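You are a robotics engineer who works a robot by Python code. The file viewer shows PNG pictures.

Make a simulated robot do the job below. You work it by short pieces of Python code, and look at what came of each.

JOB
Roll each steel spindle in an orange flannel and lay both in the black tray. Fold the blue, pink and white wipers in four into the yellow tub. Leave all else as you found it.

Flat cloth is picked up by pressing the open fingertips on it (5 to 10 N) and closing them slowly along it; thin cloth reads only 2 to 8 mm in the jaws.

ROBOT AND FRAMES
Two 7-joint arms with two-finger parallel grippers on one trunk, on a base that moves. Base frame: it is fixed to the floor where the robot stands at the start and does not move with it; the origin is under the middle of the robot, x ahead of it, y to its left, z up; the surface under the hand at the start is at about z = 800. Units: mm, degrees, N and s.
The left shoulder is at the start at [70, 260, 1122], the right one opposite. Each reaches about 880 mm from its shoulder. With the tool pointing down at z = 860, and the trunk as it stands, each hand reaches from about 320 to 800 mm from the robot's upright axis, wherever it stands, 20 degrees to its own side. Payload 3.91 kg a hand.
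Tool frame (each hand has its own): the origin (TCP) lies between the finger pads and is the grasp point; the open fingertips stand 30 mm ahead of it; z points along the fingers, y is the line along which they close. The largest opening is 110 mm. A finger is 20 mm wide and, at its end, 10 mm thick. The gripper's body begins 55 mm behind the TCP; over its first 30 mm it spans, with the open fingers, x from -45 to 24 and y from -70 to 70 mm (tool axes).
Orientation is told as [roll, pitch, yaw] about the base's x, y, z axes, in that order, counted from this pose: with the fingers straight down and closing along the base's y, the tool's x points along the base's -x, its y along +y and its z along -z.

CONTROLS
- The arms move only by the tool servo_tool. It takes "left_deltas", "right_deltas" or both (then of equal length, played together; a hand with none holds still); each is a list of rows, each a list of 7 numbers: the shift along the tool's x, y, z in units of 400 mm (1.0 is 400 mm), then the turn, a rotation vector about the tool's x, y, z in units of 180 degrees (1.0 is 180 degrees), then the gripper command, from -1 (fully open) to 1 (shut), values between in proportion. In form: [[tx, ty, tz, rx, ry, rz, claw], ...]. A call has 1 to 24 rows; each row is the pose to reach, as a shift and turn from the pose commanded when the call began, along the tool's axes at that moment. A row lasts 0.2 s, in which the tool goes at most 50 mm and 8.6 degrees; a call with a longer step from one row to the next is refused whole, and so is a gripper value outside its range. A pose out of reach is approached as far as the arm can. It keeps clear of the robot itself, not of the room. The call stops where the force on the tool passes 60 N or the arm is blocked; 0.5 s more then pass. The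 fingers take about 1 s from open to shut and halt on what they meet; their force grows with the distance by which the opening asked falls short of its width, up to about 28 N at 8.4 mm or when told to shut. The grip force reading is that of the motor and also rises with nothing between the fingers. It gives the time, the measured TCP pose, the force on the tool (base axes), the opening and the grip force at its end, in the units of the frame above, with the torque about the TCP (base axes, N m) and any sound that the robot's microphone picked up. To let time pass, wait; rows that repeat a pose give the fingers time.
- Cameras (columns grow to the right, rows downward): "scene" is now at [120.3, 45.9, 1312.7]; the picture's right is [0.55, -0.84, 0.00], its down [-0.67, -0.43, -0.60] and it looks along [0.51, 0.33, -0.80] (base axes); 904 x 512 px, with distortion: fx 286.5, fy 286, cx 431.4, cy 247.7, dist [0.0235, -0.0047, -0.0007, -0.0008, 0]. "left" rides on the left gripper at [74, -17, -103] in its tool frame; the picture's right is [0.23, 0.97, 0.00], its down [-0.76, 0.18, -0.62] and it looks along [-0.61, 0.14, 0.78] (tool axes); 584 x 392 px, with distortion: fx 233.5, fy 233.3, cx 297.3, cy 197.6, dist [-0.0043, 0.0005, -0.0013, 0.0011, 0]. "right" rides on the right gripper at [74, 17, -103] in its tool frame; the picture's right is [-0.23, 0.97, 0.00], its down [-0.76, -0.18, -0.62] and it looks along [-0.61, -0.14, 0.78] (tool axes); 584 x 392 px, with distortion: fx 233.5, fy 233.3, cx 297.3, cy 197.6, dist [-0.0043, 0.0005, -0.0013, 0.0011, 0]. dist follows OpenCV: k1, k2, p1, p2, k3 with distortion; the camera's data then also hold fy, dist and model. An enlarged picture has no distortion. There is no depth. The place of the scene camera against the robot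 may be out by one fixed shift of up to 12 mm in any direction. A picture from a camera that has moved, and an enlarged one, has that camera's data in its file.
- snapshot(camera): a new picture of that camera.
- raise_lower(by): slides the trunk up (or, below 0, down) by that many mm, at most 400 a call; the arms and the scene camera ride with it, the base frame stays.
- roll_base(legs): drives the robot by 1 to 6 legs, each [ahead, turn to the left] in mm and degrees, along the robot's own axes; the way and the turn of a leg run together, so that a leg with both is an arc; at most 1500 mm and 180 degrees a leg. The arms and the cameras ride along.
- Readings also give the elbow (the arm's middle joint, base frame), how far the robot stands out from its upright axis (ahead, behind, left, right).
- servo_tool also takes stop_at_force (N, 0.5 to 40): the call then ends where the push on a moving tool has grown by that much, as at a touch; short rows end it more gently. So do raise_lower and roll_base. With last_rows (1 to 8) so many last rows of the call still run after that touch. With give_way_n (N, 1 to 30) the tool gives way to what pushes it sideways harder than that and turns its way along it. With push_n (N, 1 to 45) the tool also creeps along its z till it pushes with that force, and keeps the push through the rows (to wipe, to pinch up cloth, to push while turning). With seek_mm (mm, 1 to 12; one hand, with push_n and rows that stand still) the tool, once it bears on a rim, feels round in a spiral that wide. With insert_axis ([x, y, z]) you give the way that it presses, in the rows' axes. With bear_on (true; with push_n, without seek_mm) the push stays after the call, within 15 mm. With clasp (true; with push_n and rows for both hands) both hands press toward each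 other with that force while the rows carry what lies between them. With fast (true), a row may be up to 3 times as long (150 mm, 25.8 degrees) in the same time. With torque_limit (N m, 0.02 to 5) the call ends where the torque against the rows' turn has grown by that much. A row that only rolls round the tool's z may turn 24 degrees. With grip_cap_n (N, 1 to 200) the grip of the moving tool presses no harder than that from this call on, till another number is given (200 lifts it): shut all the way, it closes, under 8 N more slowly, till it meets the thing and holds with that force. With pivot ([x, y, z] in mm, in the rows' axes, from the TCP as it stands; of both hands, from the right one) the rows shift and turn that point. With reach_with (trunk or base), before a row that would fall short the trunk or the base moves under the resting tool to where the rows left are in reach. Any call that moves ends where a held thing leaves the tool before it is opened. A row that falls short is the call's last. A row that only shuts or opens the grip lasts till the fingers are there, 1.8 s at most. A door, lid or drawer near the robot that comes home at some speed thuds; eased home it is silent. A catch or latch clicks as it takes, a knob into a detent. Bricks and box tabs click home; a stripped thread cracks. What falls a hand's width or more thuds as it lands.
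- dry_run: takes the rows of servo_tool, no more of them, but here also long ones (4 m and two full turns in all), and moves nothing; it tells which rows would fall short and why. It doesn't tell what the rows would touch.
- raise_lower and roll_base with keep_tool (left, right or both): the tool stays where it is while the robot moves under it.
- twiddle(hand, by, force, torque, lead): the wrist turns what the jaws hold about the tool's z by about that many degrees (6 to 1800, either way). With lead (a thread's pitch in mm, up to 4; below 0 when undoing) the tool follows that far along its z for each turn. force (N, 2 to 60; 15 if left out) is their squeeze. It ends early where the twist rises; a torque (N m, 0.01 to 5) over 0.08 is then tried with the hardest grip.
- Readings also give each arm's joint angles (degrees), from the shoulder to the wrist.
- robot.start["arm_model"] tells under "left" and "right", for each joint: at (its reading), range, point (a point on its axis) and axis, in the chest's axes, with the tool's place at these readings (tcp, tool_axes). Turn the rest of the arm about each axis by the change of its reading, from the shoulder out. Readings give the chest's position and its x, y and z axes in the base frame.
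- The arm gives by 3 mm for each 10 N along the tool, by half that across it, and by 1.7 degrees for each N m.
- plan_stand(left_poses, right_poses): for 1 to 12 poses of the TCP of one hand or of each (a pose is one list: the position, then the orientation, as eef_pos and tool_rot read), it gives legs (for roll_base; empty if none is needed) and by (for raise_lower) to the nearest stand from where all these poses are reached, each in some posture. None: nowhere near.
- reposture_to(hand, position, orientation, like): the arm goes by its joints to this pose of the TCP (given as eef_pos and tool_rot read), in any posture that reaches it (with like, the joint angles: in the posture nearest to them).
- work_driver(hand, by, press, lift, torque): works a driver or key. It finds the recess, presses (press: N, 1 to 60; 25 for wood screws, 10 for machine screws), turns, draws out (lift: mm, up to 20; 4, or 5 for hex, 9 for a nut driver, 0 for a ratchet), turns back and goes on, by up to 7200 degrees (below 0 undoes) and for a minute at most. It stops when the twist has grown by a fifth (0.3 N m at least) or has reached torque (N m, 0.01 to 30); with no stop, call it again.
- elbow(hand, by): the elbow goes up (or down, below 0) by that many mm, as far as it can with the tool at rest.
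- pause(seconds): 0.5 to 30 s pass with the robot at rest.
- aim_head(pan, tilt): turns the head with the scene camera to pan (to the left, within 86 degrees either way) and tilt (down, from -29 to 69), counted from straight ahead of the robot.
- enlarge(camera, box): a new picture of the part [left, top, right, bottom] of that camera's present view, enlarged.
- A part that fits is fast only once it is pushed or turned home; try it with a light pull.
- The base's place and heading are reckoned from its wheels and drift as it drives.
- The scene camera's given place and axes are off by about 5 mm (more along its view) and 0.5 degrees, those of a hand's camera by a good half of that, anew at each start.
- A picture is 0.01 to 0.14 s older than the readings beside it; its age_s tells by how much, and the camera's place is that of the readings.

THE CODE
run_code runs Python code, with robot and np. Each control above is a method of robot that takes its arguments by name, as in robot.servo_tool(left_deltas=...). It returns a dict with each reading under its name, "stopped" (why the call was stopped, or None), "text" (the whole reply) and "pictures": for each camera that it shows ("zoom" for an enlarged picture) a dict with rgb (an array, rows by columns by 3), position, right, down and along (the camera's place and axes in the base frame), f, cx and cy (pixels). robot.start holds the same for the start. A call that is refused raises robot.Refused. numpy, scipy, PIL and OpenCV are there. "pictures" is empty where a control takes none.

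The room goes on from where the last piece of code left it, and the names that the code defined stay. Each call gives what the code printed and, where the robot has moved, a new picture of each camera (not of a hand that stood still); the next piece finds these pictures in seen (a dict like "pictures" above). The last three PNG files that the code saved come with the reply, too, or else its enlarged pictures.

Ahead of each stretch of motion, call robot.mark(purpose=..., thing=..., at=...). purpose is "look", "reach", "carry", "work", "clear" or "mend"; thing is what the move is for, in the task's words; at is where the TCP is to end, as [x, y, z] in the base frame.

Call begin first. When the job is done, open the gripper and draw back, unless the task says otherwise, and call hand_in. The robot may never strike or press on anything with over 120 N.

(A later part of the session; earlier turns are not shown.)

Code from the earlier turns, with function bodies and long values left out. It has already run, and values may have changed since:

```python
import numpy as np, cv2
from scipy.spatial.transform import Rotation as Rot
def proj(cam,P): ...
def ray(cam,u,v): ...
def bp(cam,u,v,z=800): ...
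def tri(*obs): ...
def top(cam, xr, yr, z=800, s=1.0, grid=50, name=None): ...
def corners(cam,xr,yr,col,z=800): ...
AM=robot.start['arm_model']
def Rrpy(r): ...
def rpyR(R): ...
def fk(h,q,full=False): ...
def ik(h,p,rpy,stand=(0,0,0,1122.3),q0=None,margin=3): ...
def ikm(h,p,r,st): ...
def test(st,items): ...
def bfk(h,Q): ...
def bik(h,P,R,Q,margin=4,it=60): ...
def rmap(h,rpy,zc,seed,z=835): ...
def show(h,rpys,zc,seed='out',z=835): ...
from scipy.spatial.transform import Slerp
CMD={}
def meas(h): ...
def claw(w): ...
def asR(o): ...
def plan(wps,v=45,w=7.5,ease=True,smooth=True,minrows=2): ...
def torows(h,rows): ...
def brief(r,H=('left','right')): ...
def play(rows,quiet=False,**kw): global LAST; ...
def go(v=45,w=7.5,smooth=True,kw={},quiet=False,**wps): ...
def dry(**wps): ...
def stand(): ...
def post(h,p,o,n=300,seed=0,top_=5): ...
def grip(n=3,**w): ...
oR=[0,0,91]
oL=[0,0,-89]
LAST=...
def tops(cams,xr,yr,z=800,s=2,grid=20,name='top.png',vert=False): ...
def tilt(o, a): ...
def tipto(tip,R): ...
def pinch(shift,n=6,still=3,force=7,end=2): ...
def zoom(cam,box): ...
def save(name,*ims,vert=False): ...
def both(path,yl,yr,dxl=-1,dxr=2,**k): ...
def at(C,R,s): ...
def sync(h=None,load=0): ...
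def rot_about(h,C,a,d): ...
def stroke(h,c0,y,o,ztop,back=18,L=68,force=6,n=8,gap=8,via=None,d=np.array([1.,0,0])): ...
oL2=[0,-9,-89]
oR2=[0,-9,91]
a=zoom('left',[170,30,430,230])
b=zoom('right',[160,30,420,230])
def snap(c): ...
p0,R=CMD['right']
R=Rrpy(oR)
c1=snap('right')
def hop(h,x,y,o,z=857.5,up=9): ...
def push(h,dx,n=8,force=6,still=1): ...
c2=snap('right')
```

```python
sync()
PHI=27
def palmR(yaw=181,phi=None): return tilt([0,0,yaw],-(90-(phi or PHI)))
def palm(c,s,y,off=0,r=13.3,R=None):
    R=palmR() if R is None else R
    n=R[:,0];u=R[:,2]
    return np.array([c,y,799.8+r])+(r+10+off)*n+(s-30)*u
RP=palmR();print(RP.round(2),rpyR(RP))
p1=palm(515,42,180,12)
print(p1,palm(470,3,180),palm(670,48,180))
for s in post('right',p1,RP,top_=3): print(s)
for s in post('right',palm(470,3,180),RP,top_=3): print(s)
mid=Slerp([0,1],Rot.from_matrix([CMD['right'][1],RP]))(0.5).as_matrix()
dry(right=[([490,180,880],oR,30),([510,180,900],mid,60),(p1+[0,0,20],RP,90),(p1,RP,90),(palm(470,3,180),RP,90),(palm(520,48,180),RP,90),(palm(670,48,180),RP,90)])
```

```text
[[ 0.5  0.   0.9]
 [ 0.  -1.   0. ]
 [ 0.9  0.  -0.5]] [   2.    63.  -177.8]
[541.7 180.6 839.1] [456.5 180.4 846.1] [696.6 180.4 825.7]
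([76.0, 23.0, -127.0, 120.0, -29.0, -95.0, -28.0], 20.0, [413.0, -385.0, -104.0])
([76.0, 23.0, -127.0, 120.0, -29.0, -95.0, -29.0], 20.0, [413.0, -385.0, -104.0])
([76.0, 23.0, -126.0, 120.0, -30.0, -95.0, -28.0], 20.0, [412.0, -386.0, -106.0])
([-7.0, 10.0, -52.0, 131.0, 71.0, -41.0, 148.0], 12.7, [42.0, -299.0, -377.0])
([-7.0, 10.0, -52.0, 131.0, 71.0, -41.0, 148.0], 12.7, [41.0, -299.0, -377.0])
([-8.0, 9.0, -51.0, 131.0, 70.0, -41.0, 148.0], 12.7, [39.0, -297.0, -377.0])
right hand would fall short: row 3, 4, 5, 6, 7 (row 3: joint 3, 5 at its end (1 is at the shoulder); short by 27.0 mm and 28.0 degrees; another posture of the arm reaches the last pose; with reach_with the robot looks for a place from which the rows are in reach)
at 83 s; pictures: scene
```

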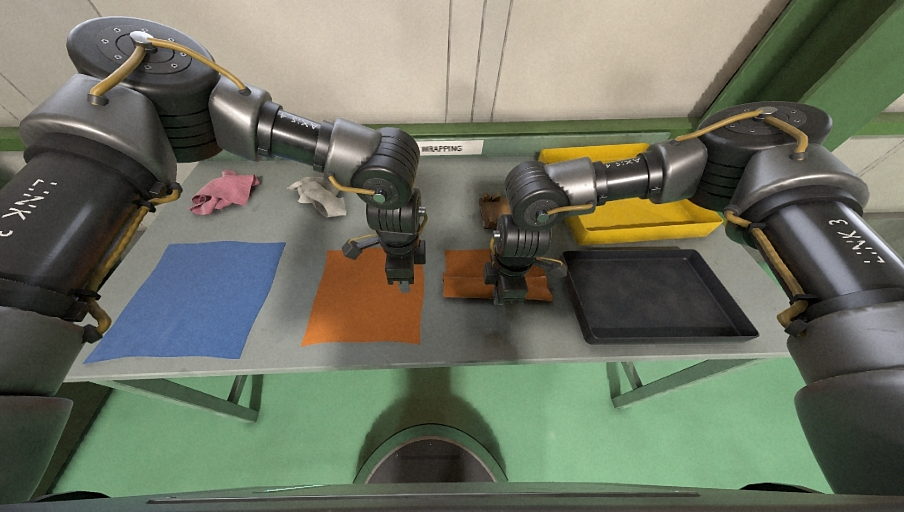

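```python
def track(h,q0,poses,margin=1,sub=6,verbose=True):
    st=stand();Rz=Rot.from_euler('z',st[2],degrees=True).as_matrix();q=np.array(q0,float)[None];rg=np.array(AM[h]['range'])
    pp,RR=fk(h,q[0]);prev=(pp,RR);out=[]
    for p,o in poses:
        pl=Rz.T@(np.array(p,float)-[st[0],st[1],st[3]]);Rl=Rz.T@asR(o);sl=Slerp([0,1],Rot.from_matrix([prev[1],Rl]));worst=0
        for k in range(1,sub+1):
            q,e,el=bik(h,(prev[0]+(pl-prev[0])*k/sub)[None],sl(k/sub).as_matrix()[None],q,margin=margin,it=25);worst=max(worst,e[0])
        prev=(pl,Rl);out.append((q[0].copy(),worst))
        if verbose: print(np.round(p),'err',round(worst,1),np.round(q[0]),'elbow',np.round(el[0]+[st[0],st[1],st[3]]))
    return out
seq=[(p1,RP),(palm(470,3,180),RP),(palm(520,48,180),RP),(palm(600,48,180),RP),(palm(670,48,180),RP)]
track('right',[76,23,-127,120,-29,-95,-28],seq);print()
q=LAST['right_joint angles']
for name,vias in [('yaw first',[([520,180,900],[0,0,170]),([560,180,880],palmR(phi=55))]),('mid',[([560,180,890],mid)]),('side',[([530,180,890],[0,-25,140]),([560,180,880],palmR(170,45))])]:
    print(name);track('right',q,[([490,180,880],oR)]+vias+seq[:2])
    dry(right=[([490,180,880],oR,30)]+[(p,o,90) for p,o in vias+seq])
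```

```text
[542. 181. 839.] err 0.0 [  76.   23. -127.  120.  -29.  -95.  -28.] elbow [ 453.  -54. 1105.]
[457. 180. 846.] err 0.0 [  68.   24. -126.  131.  -26. -112.  -33.] elbow [ 434.  -57. 1059.]
[547. 180. 826.] err 0.0 [  77.   21. -129.  117.  -31.  -94.  -23.] elbow [ 458.  -40. 1106.]
[627. 180. 826.] err 0.0 [  86.   13. -139.  105.  -29.  -78.  -15.] elbow [ 480.    4. 1161.]
[697. 180. 826.] err 0.0 [  89.    9. -146.   92.  -19.  -65.  -18.] elbow [ 486.   29. 1180.]

yaw first
[490 180 880] err 0.0 [  93.   23. -108.  114.  -73.   -5.   90.] elbow [ 471.  -47. 1217.]
[520 180 900] err 0.0 [  98.   21. -113.  109.  -69.    1.    7.] elbow [ 471.  -39. 1251.]
[560 180 880] err 0.0 [  95.   17. -122.  120.  -68.  -44.   11.] elbow [ 479.  -15. 1227.]
[542. 181. 839.] err 42.5 [  88.   -3. -146.  114.  -83.  -72.   53.] elbow [ 486.  108. 1173.]
[457. 180. 846.] err 114.1 [  90.   -4. -146.  124.  -83.  -70.   56.] elbow [ 486.  114. 1185.]
right hand would fall short: row 4, 5, 6, 7 (row 4: joint 3, 5 at its end (1 is at the shoulder); short by 17.0 mm and 12.0 degrees; another posture of the arm reaches the last pose; with reach_with the robot looks for a place from which the rows are in reach)
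mid
[490 180 880] err 0.0 [  93.   23. -108.  114.  -73.   -5.   90.] elbow [ 471.  -47. 1217.]
[560 180 890] err 0.0 [  97.    7. -121.  114.  -83.  -31.   69.] elbow [ 488.   52. 1240.]
[542. 181. 839.] err 42.6 [  88.   -3. -146.  114.  -83.  -71.   53.] elbow [ 486.  110. 1174.]
[457. 180. 846.] err 114.1 [  90.   -4. -146.  124.  -83.  -70.   56.] elbow [ 486.  114. 1185.]
right hand would fall short: row 3, 4, 5, 6 (row 3: joint 3, 5 at its end (1 is at the shoulder); short by 24.0 mm and 23.0 degrees; another posture of the arm reaches the last pose; with reach_with the robot looks for a place from which the rows are in reach)
side
[490 180 880] err 0.0 [  93.   23. -108.  114.  -73.   -5.   90.] elbow [ 471.  -47. 1217.]
[530 180 890] err 0.0 [  92.   27. -110.   92.  -64.   25.   18.] elbow [ 462.  -71. 1214.]
[560 180 880] err 0.0 [  94.   11. -128.  122.  -76.  -57.   38.] elbow [ 486.   21. 1219.]
[542. 181. 839.] err 42.5 [  88.   -3. -146.  114.  -83.  -72.   53.] elbow [ 486.  108. 1173.]
[457. 180. 846.] err 114.1 [  90.   -4. -146.  124.  -83.  -70.   56.] elbow [ 486.  114. 1185.]
right hand would fall short: row 4, 5, 6, 7 (row 4: joint 3, 5 at its end (1 is at the shoulder); short by 26.0 mm and 12.0 degrees; another posture of the arm reaches the last pose; with reach_with the robot looks for a place from which the rows are in reach)
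at 83 s; pictures: scene
```

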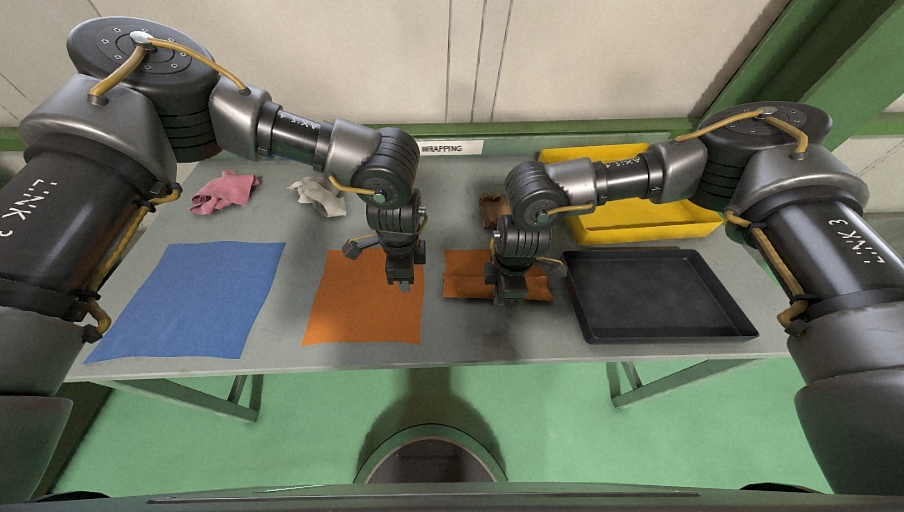

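```python
pa=np.array([492,180,885.]);pb=p1+[0,0,45]
qa=track('right',LAST['right_joint angles'],[(pa,oR)],verbose=False)[-1][0]
qb=track('right',[76,23,-127,120,-29,-95,-28],[(pb,RP)],verbose=False)[-1][0]
st=stand();zs_=[]
for t in np.linspace(0,1,11):
    P,Rr=fk('right',qa+(qb-qa)*t);zs_.append(min((P+Rr@np.array([x,y,30]))[2] for x in(-10,10) for y in (-55,55))+st[3])
print(np.round(qb),np.round(zs_))
if min(zs_)>838:
    robot.mark(purpose='mend',thing='lay the fingers flat on the first roll',at=p1.tolist())
    go(right=[(pa,oR,70)],v=14,quiet=True)
    r=robot.reposture_to(hand='right',position=pb.tolist(),orientation=rpyR(RP).tolist(),like=qb.tolist());LAST=dict(r);sync('right');brief(r,['right'])
    dry(right=[(p,o,90) for p,o in seq])
```

```text
[  74.   30. -116.  127.  -24.  -96.  -44.] [855. 834. 818. 807. 802. 802. 807. 817. 830. 845. 861.]
at 83 s; pictures: none, as the robot has not moved
```

```python
pa=np.array([505,180,935.]);pb=p1+[-5,0,90];oa=[0,0,125]
qa=track('right',LAST['right_joint angles'],[(pa,oa)],verbose=False)[-1][0]
qb=track('right',[76,23,-127,120,-29,-95,-28],[(pb,RP)],verbose=False)[-1][0]
def dip(h,qa,qb):
    st=stand();zs_=[]
    for t in np.linspace(0,1,11):
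        P,Rr=fk(h,qa+(qb-qa)*t);zs_.append(min((P+Rr@np.array([x,y,30]))[2] for x in(-10,10) for y in (-55,55))+st[3])
    return np.round(zs_)
zs_=dip('right',qa,qb);print(np.round(qb),zs_)
if min(zs_)>840:
    robot.mark(purpose='mend',thing='lay the fingers flat on the first roll',at=p1.tolist())
    go(right=[([488,180,868],oR,20),(pa,oa,90)],v=[14,30],quiet=True)
    r=robot.reposture_to(hand='right',position=pb.tolist(),orientation=rpyR(RP).tolist(),like=qb.tolist());LAST=dict(r);sync('right');brief(r,['right'])
    dry(right=[(p,o,90) for p,o in seq])
```

```text
[  70.   35. -107.  133.  -14.  -98.  -63.] [905. 879. 861. 851. 849. 854. 863. 875. 887. 898. 906.]
t 87.9 stopped None
 right [537.1, 180.4, 929.4] [2.0, 63.1, -177.8] F[-0.1, 0.2, 0.7] T[-0.01, 0.06, -0.02] w90.1 g0.0 q[69, 35, -104, 133, -16, -98, -63]
every row is in reach
at 88 s; pictures: scene, right
```

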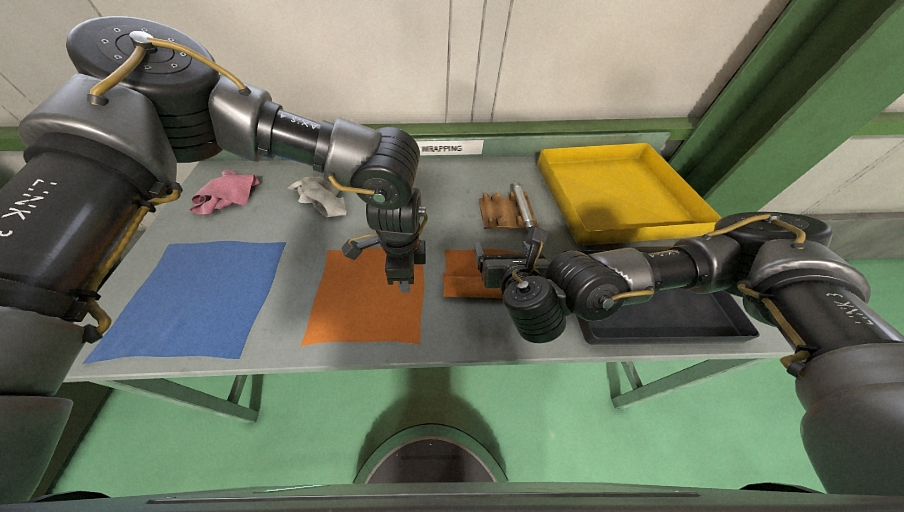

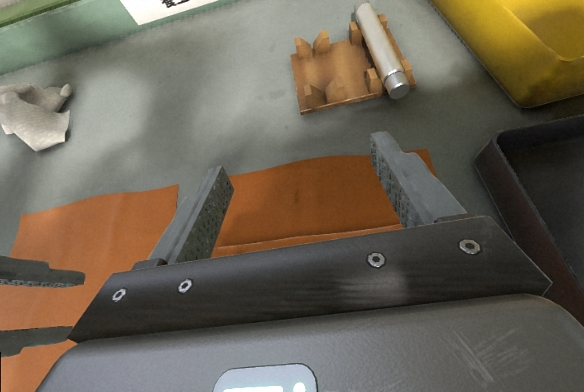

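```python
nP=RP[:,0];uP=RP[:,2]
def tipedge(p): return p+30*uP-10*nP
def from_tip(x,z,y): return np.array([x,y,z])-30*uP+10*nP
def c_from(p,r=13.3):
    c=(p@nP-(r+10)-nP[2]*(799.8+r))/nP[0]; s=(p-np.array([c,p[1],799.8+r]))@uP+30
    return round(c,1),round(s,1)
robot.mark(purpose='mend',thing='lay the fingers flat on the first roll',at=from_tip(554,806,180).tolist())
go(right=[(from_tip(554,820,180),RP,90)],v=25,quiet=True)
r=go(right=[(from_tip(554,801.5,180),RP,90)],v=4,kw=dict(stop_at_force=6))
print(c_from(meas('right')[0]),tipedge(meas('right')[0]))
save('a.png',zoom('right',[130,80,460,280]),zoom('left',[235,150,395,250]))
```

```text
t 90.5 stopped stopped in row 4 (right hand): the force on the tool changed by as much as was asked; the commanded pose now lies on the row's line, as far along as the tool got
 right [532.2, 180.5, 839.3] [1.1, 63.1, -178.7] F[0.6, 0.0, 1.6] T[0.09, -0.01, -0.02] w90.1 g0.2 q[73, 24, -122, 121, -36, -97, -26]
  right joints allow a turn about the tool's z of: [210.0, -150.0] | stopped in row 4 (right hand): the force on the tool changed by as much as was asked; the commanded pose now lies on the row's line, as far along as the tool got
(np.float64(539.2), np.float64(11.8)) [554.4 180.3 816.8]
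at 91 s; pictures: scene, right, a.png
```

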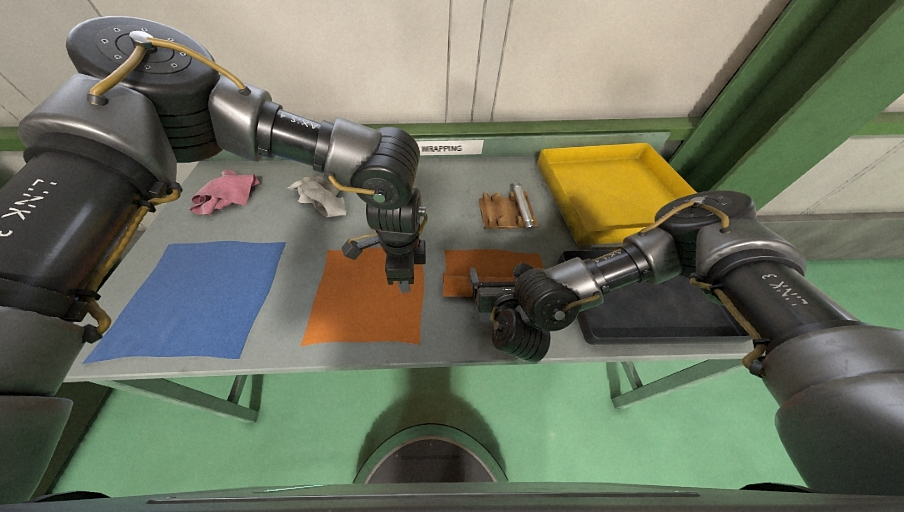

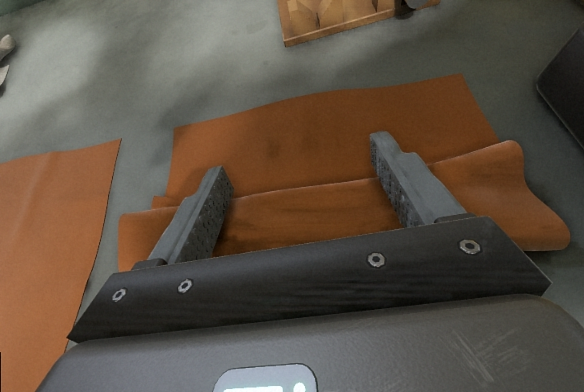

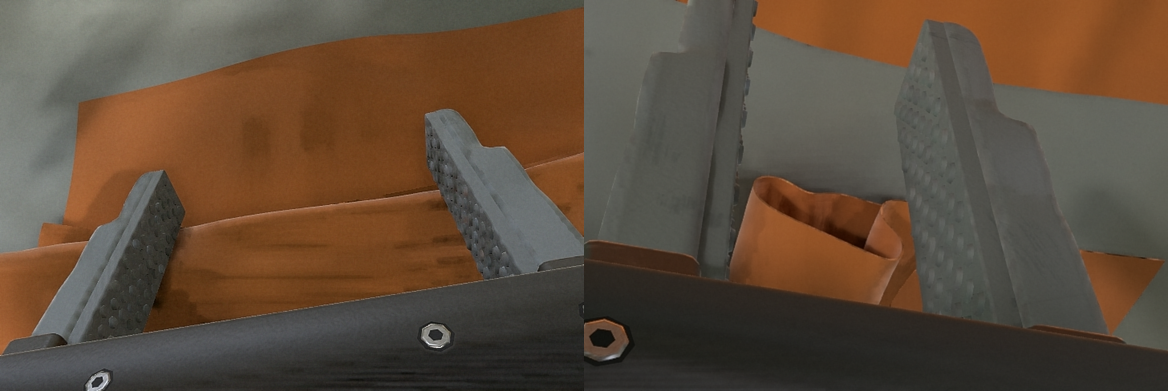

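```python
DOWN=(RP.T@np.array([0,0,-1.])).round(4).tolist();print(DOWN)
robot.mark(purpose='mend',thing='push the first spindle back into the fold',at=from_tip(554,806,180).tolist())
p0=CMD['right'][0]
r=play({'right':[(p0,RP,90)]*5},push_n=9,insert_axis=DOWN)
print(c_from(meas('right')[0]),tipedge(meas('right')[0]))
save('a.png',zoom('right',[100,80,584,280]),zoom('left',[235,150,395,250]))
```

```text
[-0.8909, -0.0156, 0.454]
t 91.7 stopped None
 right [531.6, 180.9, 838.2] [1.3, 63.0, -178.5] F[2.0, -0.2, 7.8] T[0.37, 0.02, -0.07] w90.1 g0.1 q[72, 24, -122, 121, -36, -97, -26]
  right joints allow a turn about the tool's z of: [210.0, -160.0]
(np.float64(536.5), np.float64(14.3)) [553.8 180.7 815.7]
at 92 s; pictures: scene, a.png
```

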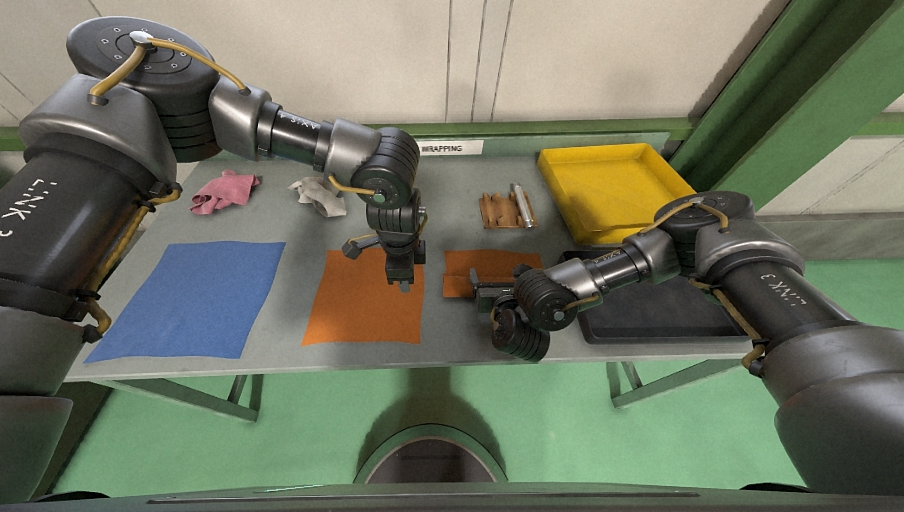

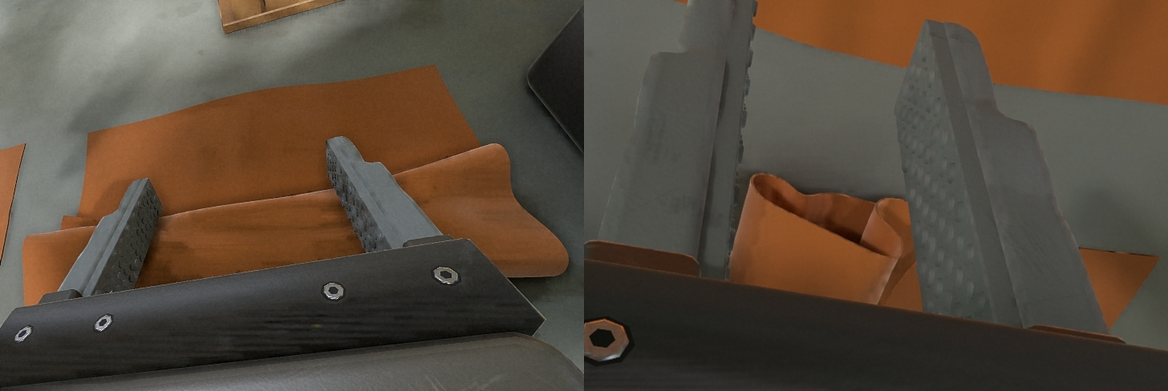

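```python
sync()
oLg=[0,-28,-89];RLg=Rrpy(oLg)
park=np.array([505,55,905.])
Wl=[([515,330,905],[0,-10,-89],42),(at([535,182,850],oLg,7),oLg,42),(at([535,180,813.5],oLg,7),oLg,42),(at([530,180,870],oLg,7),oLg,0),(at([480,180,813.5],oLg,7),oLg,0)]
dry(left=Wl,right=[(CMD['right'][0]+[0,0,30],RP,90),(park,RP,90),(park,RP,90),(park,RP,90),(park,RP,90)])
robot.mark(purpose='mend',thing='grip the first roll to take out its slack',at=Wl[2][0].tolist())
go(right=[(CMD['right'][0]+[0,0,22],RP,90),([515,110,895],RP,90),(park,RP,90)],left=[([503,380,902],oL,32),([518,320,900],[0,-12,-89],42),Wl[1]],v=[12,30,30])
tops([snap('left'),zoom('scene',[420,230,600,350])],(460,660),(40,320),z=814,s=2.5)
```

```text
every row is in reach
t 94.2 stopped None
 right [505.6, 55.3, 905.3] [3.4, 62.6, -176.4] F[-0.4, -0.3, 0.4] T[0.02, 0.01, 0.03] w90.1 g0.1 q[82, 43, -123, 138, -60, -95, -8]
 left [535.3, 192.3, 870.6] [-0.3, -27.9, -88.9] F[-0.4, -0.6, -0.9] T[-0.01, -0.06, -0.01] w42.0 g0.0 q[87, -5, -108, 80, -44, 2, 87]
  left joints allow a turn about the tool's z of: [280.0, -110.0] | right joints allow a turn about the tool's z of: [180.0, -170.0]
at 94 s; pictures: scene, right, left, top.png
```

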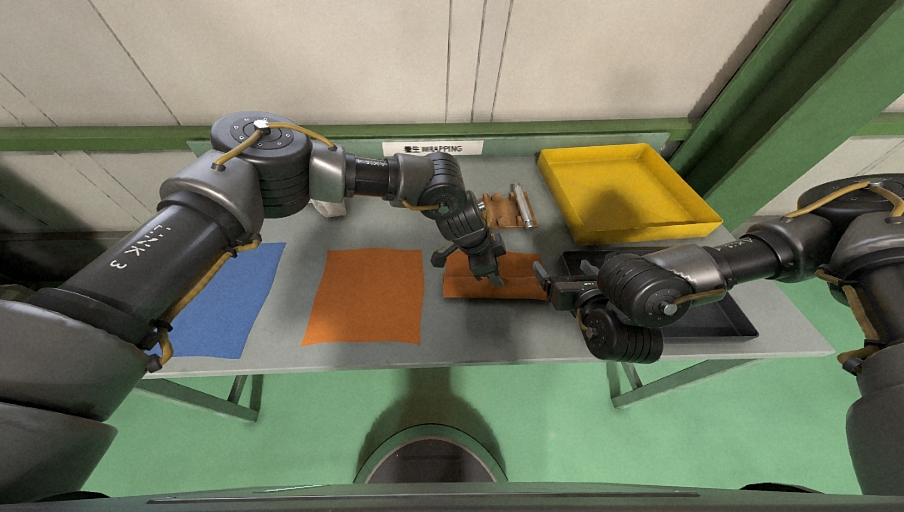

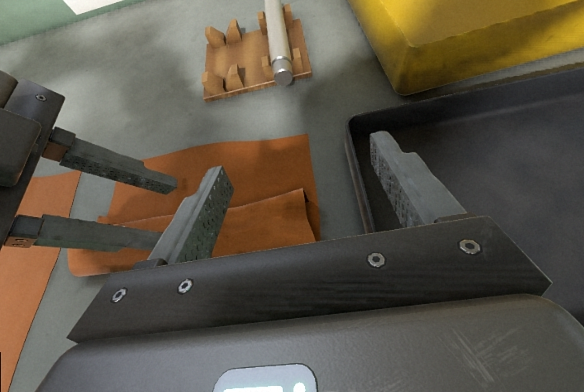

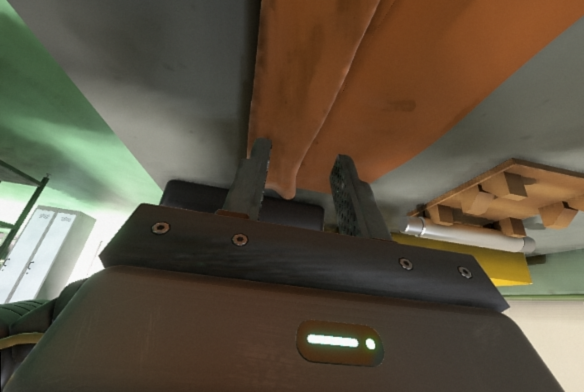

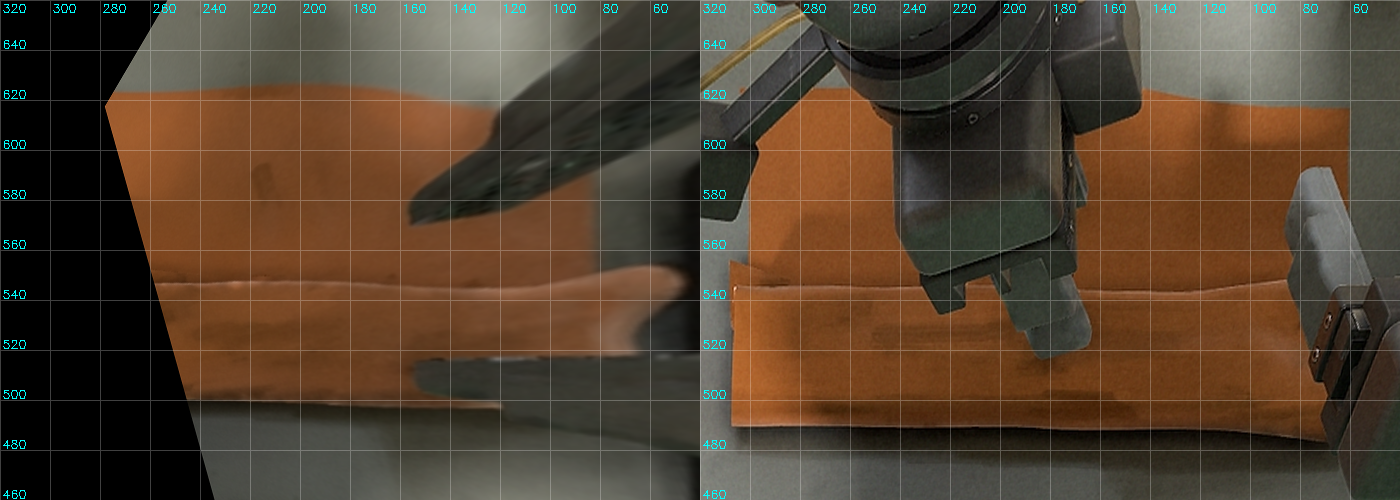

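```python
sync()
robot.mark(purpose='mend',thing='grip the first roll to take out its slack',at=at([532,180,813.5],oLg,7).tolist())
r=go(left=[(at([536,180,814.5],oLg,7),oLg,42)],v=6,kw=dict(stop_at_force=10))
if not r['stopped']:
    p0=CMD['left'][0]
    r=play({'left':[(p0+[dx,0,0],RLg,g) for dx,g in [(0,36),(-1.5,30),(-3,20),(-4,0),(-4,0)]]})
save('a.png',zoom('left',[150,0,450,230]),zoom('right',[40,130,340,300]))
save('b.png',zoom('scene',[420,230,600,350]))
```

```text
t 96.2 stopped None
 left [535.8, 190.5, 834.6] [0.3, -27.9, -89.1] F[-0.6, -0.3, -0.9] T[-0.05, -0.05, 0.0] w42.0 g0.1 q[83, -6, -110, 77, -42, 0, 83]
  left joints allow a turn about the tool's z of: [280.0, -120.0]
t 97.8 stopped None
 left [532.7, 191.1, 834.3] [0.4, -27.9, -89.1] F[1.0, -0.4, -0.1] T[-0.03, -0.11, 0.03] w25.9 g28.1 q[83, -6, -110, 78, -42, 0, 84]
  left joints allow a turn about the tool's z of: [280.0, -120.0]
at 98 s; pictures: scene, left, a.png, b.png
```

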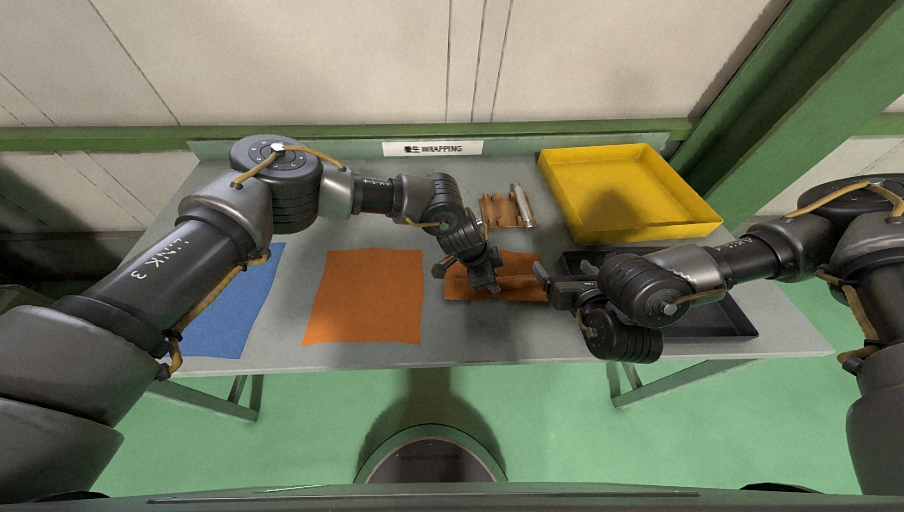

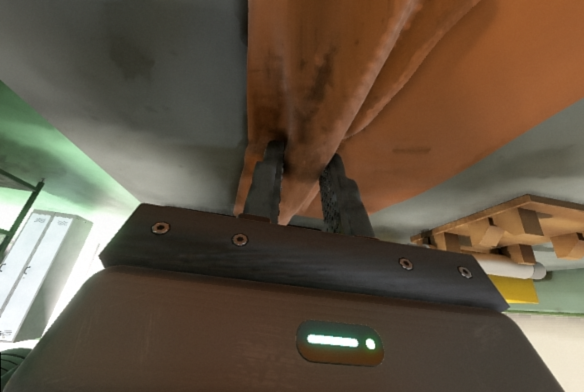

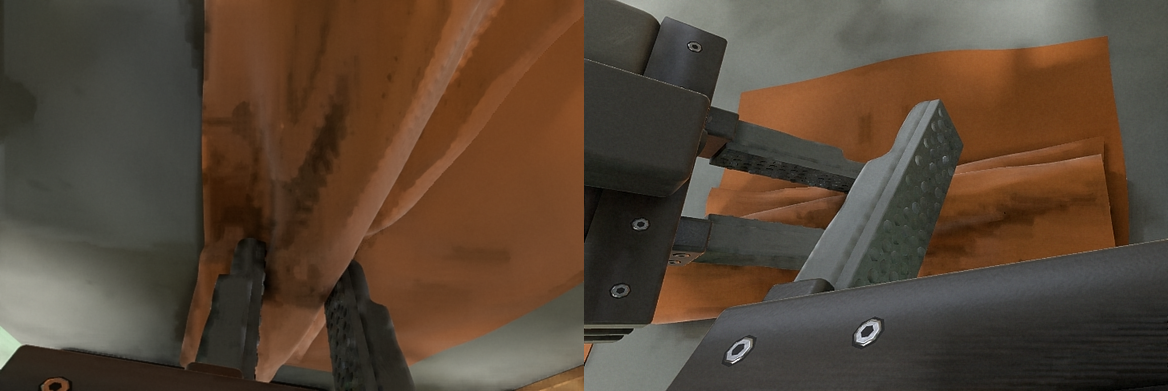

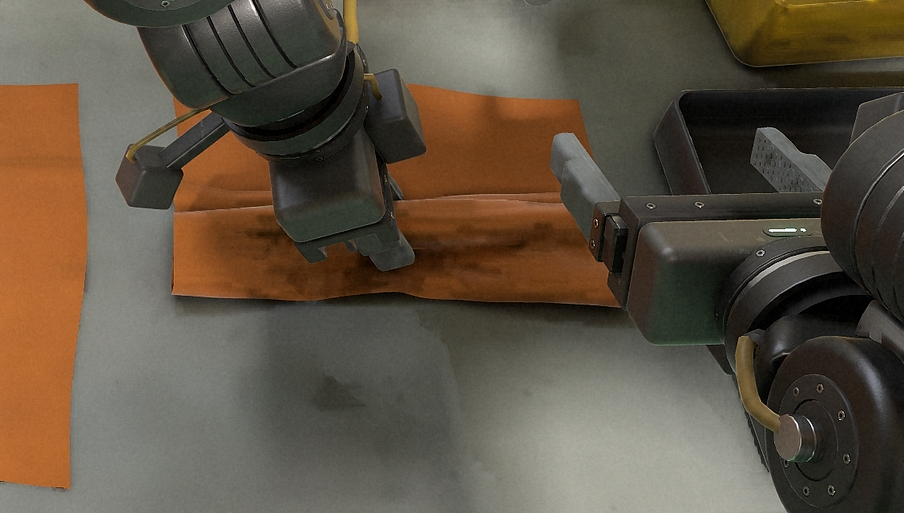

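```python
sync('left');p0=CMD['left'][0].copy();pL0=p0.copy()
robot.mark(purpose='mend',thing='lift the first roll to take out its slack',at=(p0+[-6,0,62]).tolist())
r=go(left=[(p0+[0,0,30],RLg,0),(p0+[-6,0,62],RLg,0)],v=12)
save('a.png',zoom('left',[150,0,450,230]),zoom('right',[20,100,340,300]))
save('b.png',zoom('scene',[420,220,600,340]))
```

```text
t 99.6 stopped None
 left [526.6, 191.6, 896.0] [-0.4, -28.1, -88.8] F[-0.6, -0.8, -7.7] T[0.11, -0.06, 0.0] w25.9 g28.1 q[89, -4, -106, 84, -46, 2, 90]
  left joints allow a turn about the tool's z of: [290.0, -100.0]
at 100 s; pictures: scene, left, a.png, b.png
```

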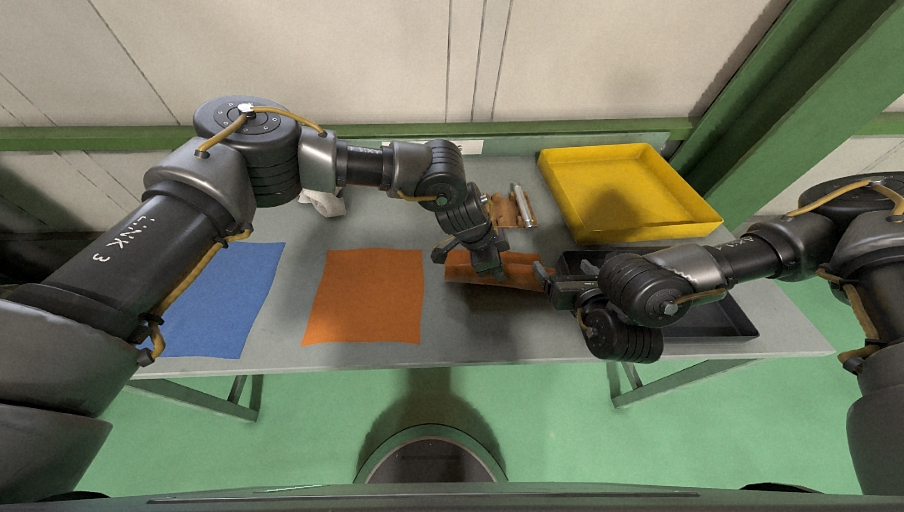

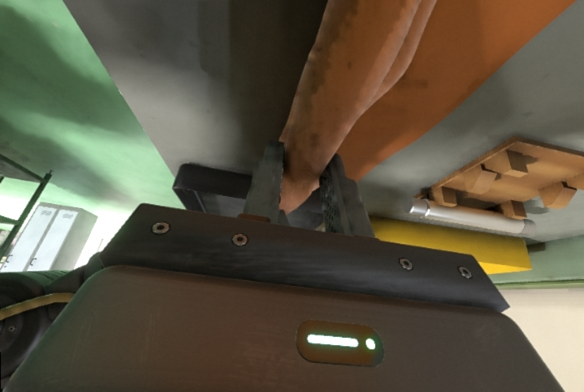

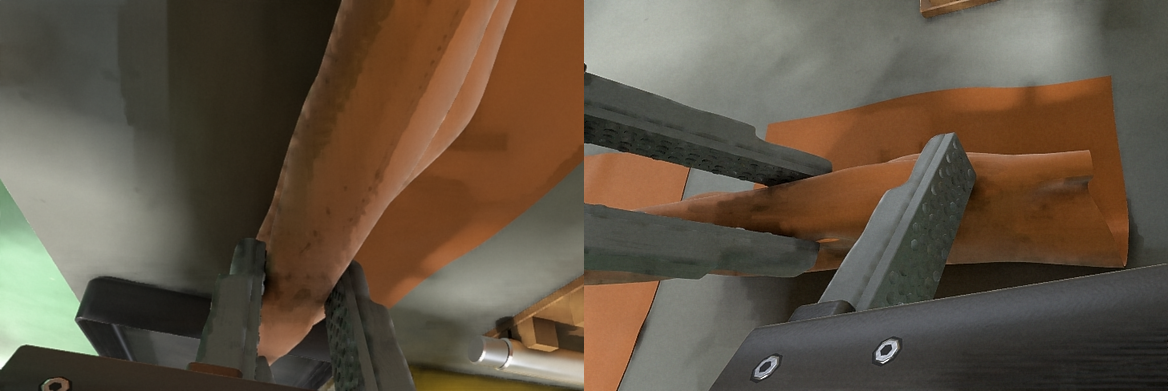

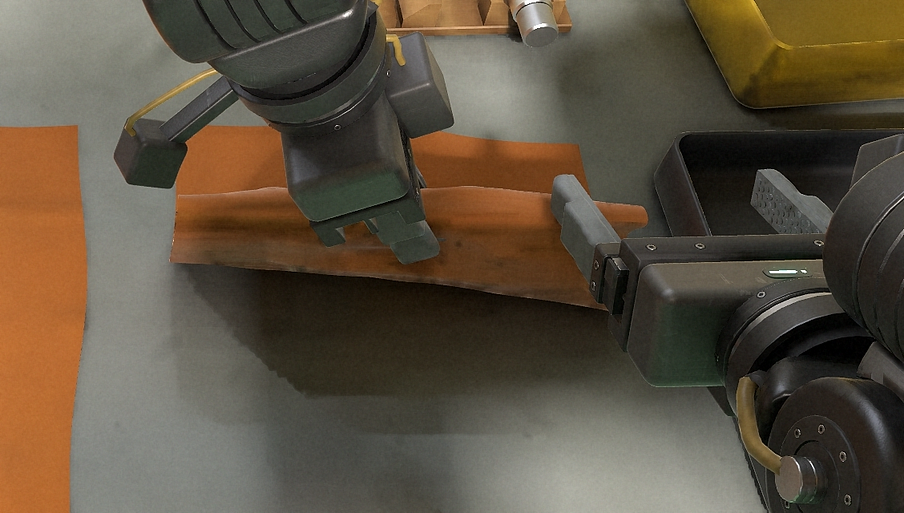

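```python
robot.mark(purpose='mend',thing='lay the first roll down taut',at=(pL0+[-57,0,0]).tolist())
r=go(left=[(pL0+[-27,0,50],RLg,0),(pL0+[-46,0,27],RLg,0),(pL0+[-56,0,7],RLg,0)],v=10,quiet=True)
r=go(left=[(pL0+[-57,0,-2],RLg,0)],v=3,kw=dict(stop_at_force=6))
save('a.png',zoom('left',[150,0,450,230]),zoom('right',[20,130,340,330]))
tops([snap('left'),zoom('scene',[420,230,600,350])],(420,660),(40,320),z=814,s=2.5)
```

```text
t 104.0 stopped stopped in row 5 (left hand): the force on the tool changed by as much as was asked; the commanded pose now lies on the row's line, as far along as the tool got
 left [475.3, 191.3, 835.5] [-0.4, -28.3, -88.8] F[-0.6, -0.2, -5.6] T[-0.01, -0.07, 0.02] w25.9 g27.5 q[82, -4, -109, 90, -43, -9, 91]
  left joints allow a turn about the tool's z of: [280.0, -100.0] | stopped in row 5 (left hand): the force on the tool changed by as much as was asked; the commanded pose now lies on the row's line, as far along as the tool got
at 104 s; pictures: scene, left, a.png, top.png
```

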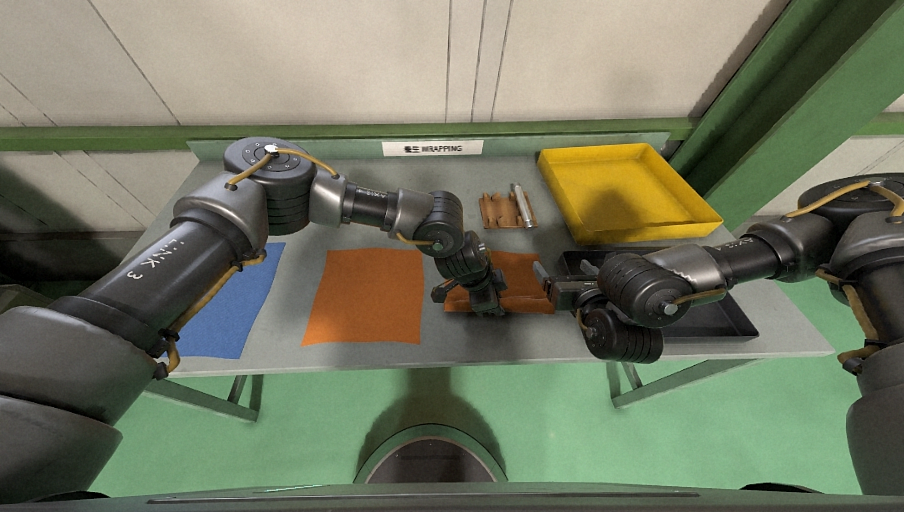

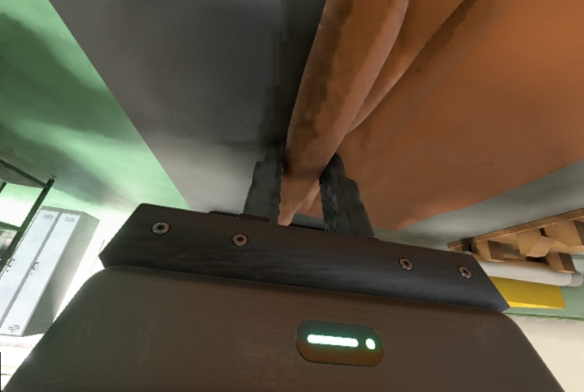

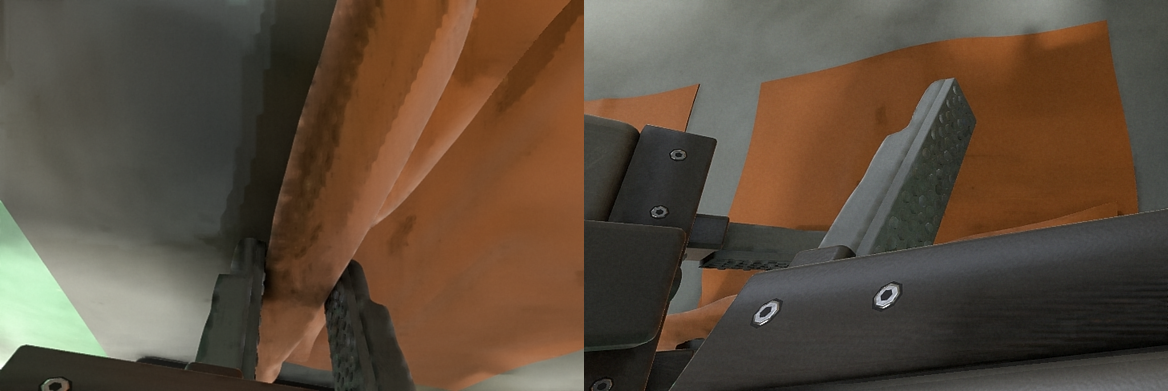

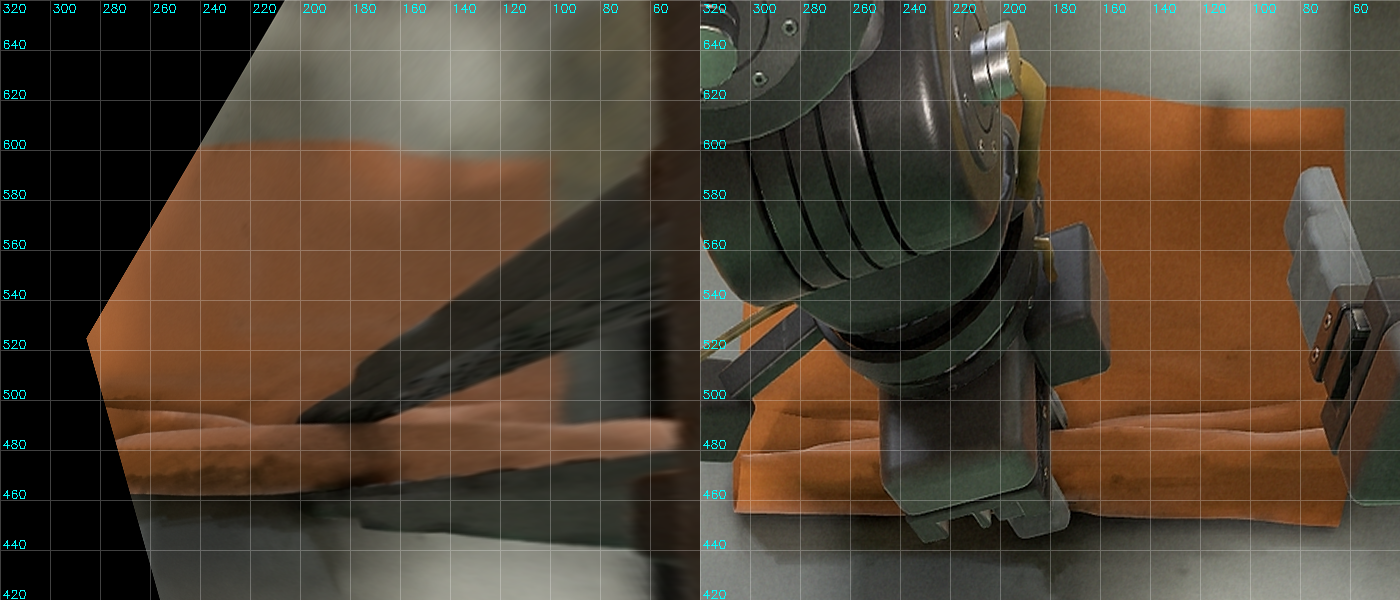

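```python
p0=meas('left')[0];CMD['left']=(p0+[0,0,1.5],RLg)
robot.mark(purpose='clear',thing='first roll',at=[470,400,900])
play({'left':[(p0+[0,0,dz],RLg,g) for dz,g in [(0,24),(-0.5,27),(-0.5,31),(0,35),(3,37),(10,38)]]},quiet=True)
robot.mark(purpose='reach',thing='first roll, to roll it up',at=palm(476,4,180).tolist())
go(left=[(p0+[0,8,38],RLg,38),([475,310,895],[0,-12,-89],30),([470,400,900],oL,28)],right=[(park+[-3,5,0],RP,90),(palm(476,4,140,35),RP,90),(palm(476,4,180,10),RP,90)],v=[15,30,25])
save('a.png',zoom('right',[60,60,584,300]),zoom('left',[215,150,395,250]))
tops([snap('right'),zoom('scene',[420,230,600,350])],(420,660),(40,320),z=814,s=2.5)
```

```text
t 108.9 stopped None
 left [469.6, 400.8, 897.5] [0.2, -0.2, -88.8] F[0.2, -0.3, 0.2] T[0.03, 0.03, -0.01] w28.1 g0.1 q[99, 8, -113, 112, -67, 0, 104]
 right [468.2, 180.4, 854.6] [2.5, 63.2, -177.3] F[0.1, -0.5, 0.4] T[0.03, 0.05, 0.06] w90.1 g0.1 q[64, 27, -116, 131, -35, -110, -35]
  left joints allow a turn about the tool's z of: [280.0, -70.0] | right joints allow a turn about the tool's z of: [0.0, -130.0]
at 109 s; pictures: scene, right, left, a.png, top.png
```

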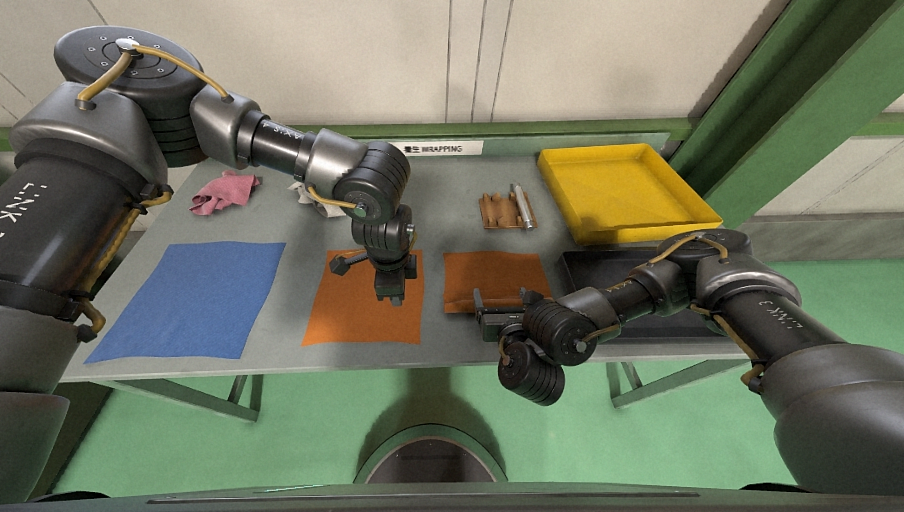

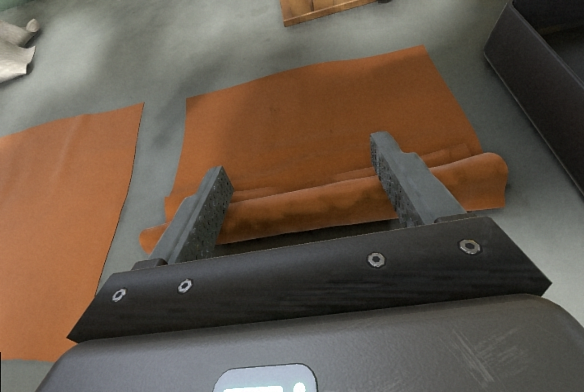

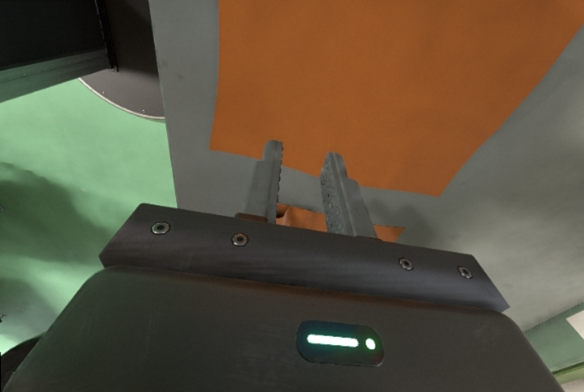

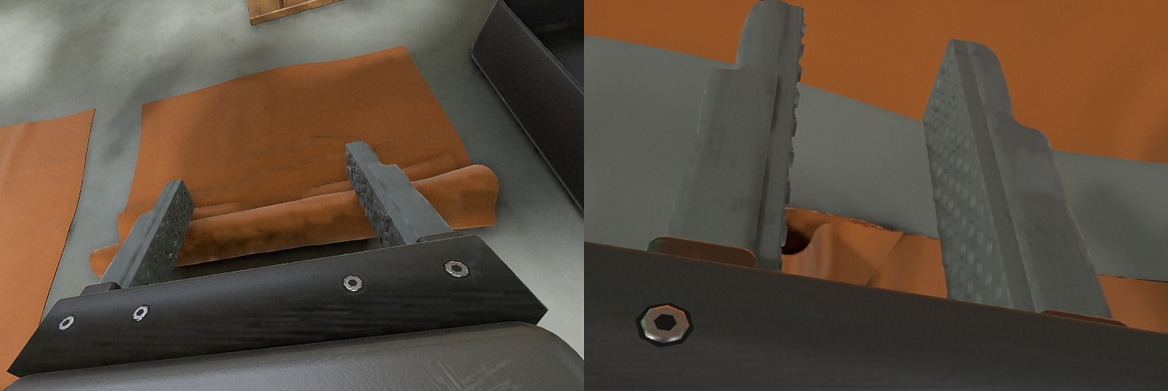

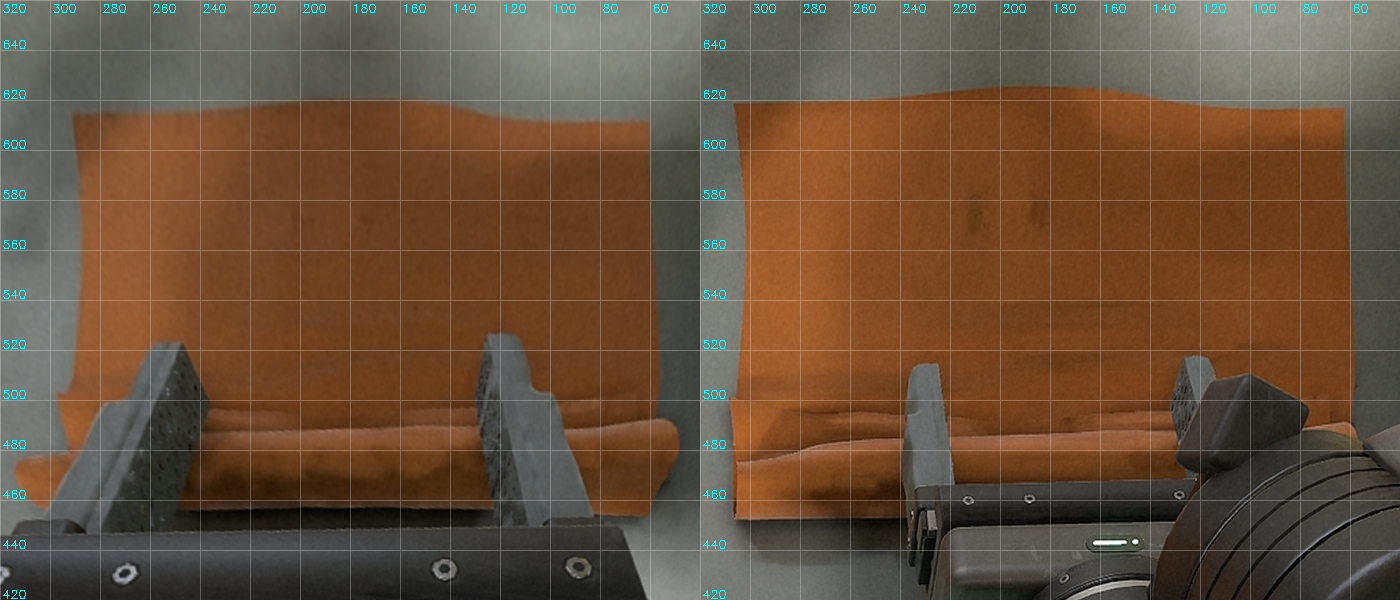

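```python
sync()
NAX=[-1,0,0]
def palm_stroke(h,c,y,d,s0=3,r=13.5,force=7,n=9,R=None,via=[]):
    R=RP if R is None else R
    u=R[:,2];fw=np.array([u[0],u[1],0]);fw/=np.linalg.norm(fw)
    go(**{h:[(p,R,90) for p in via]+[(palm(c,s0,y,1.5,r,R),R,90)]},v=[25]*len(via)+[8],quiet=True)
    p0=CMD[h][0]
    r_=play({h:[(p0,R,90)]*2+[(p0+(fw+u)*d*(k+1)/n,R,90) for k in range(n)]},push_n=force,insert_axis=NAX)
    print('c,s',c_from(meas(h)[0],r),'tip',tipedge(meas(h)[0]))
    return r_
robot.mark(purpose='work',thing='roll the first spindle in its flannel',at=palm(518,48,180).tolist())
palm_stroke('right',473,180,44)
save('a.png',zoom('right',[60,60,584,300]),zoom('left',[215,150,395,250]))
tops([snap('right'),zoom('scene',[420,230,600,350])],(420,660),(40,320),z=814,s=2.5)
```

```text
t 113.4 stopped None
 right [542.0, 181.2, 826.1] [1.0, 63.1, -178.5] F[2.5, 0.0, 11.9] T[0.08, 0.31, 0.03] w90.1 g0.1 q[59, 24, -100, 115, -77, -98, -4]
  right joints allow a turn about the tool's z of: [210.0, -170.0]
c,s (np.float64(522.3), np.float64(41.7)) tip [564.2 181.  803.6]
at 113 s; pictures: scene, right, a.png, top.png
```

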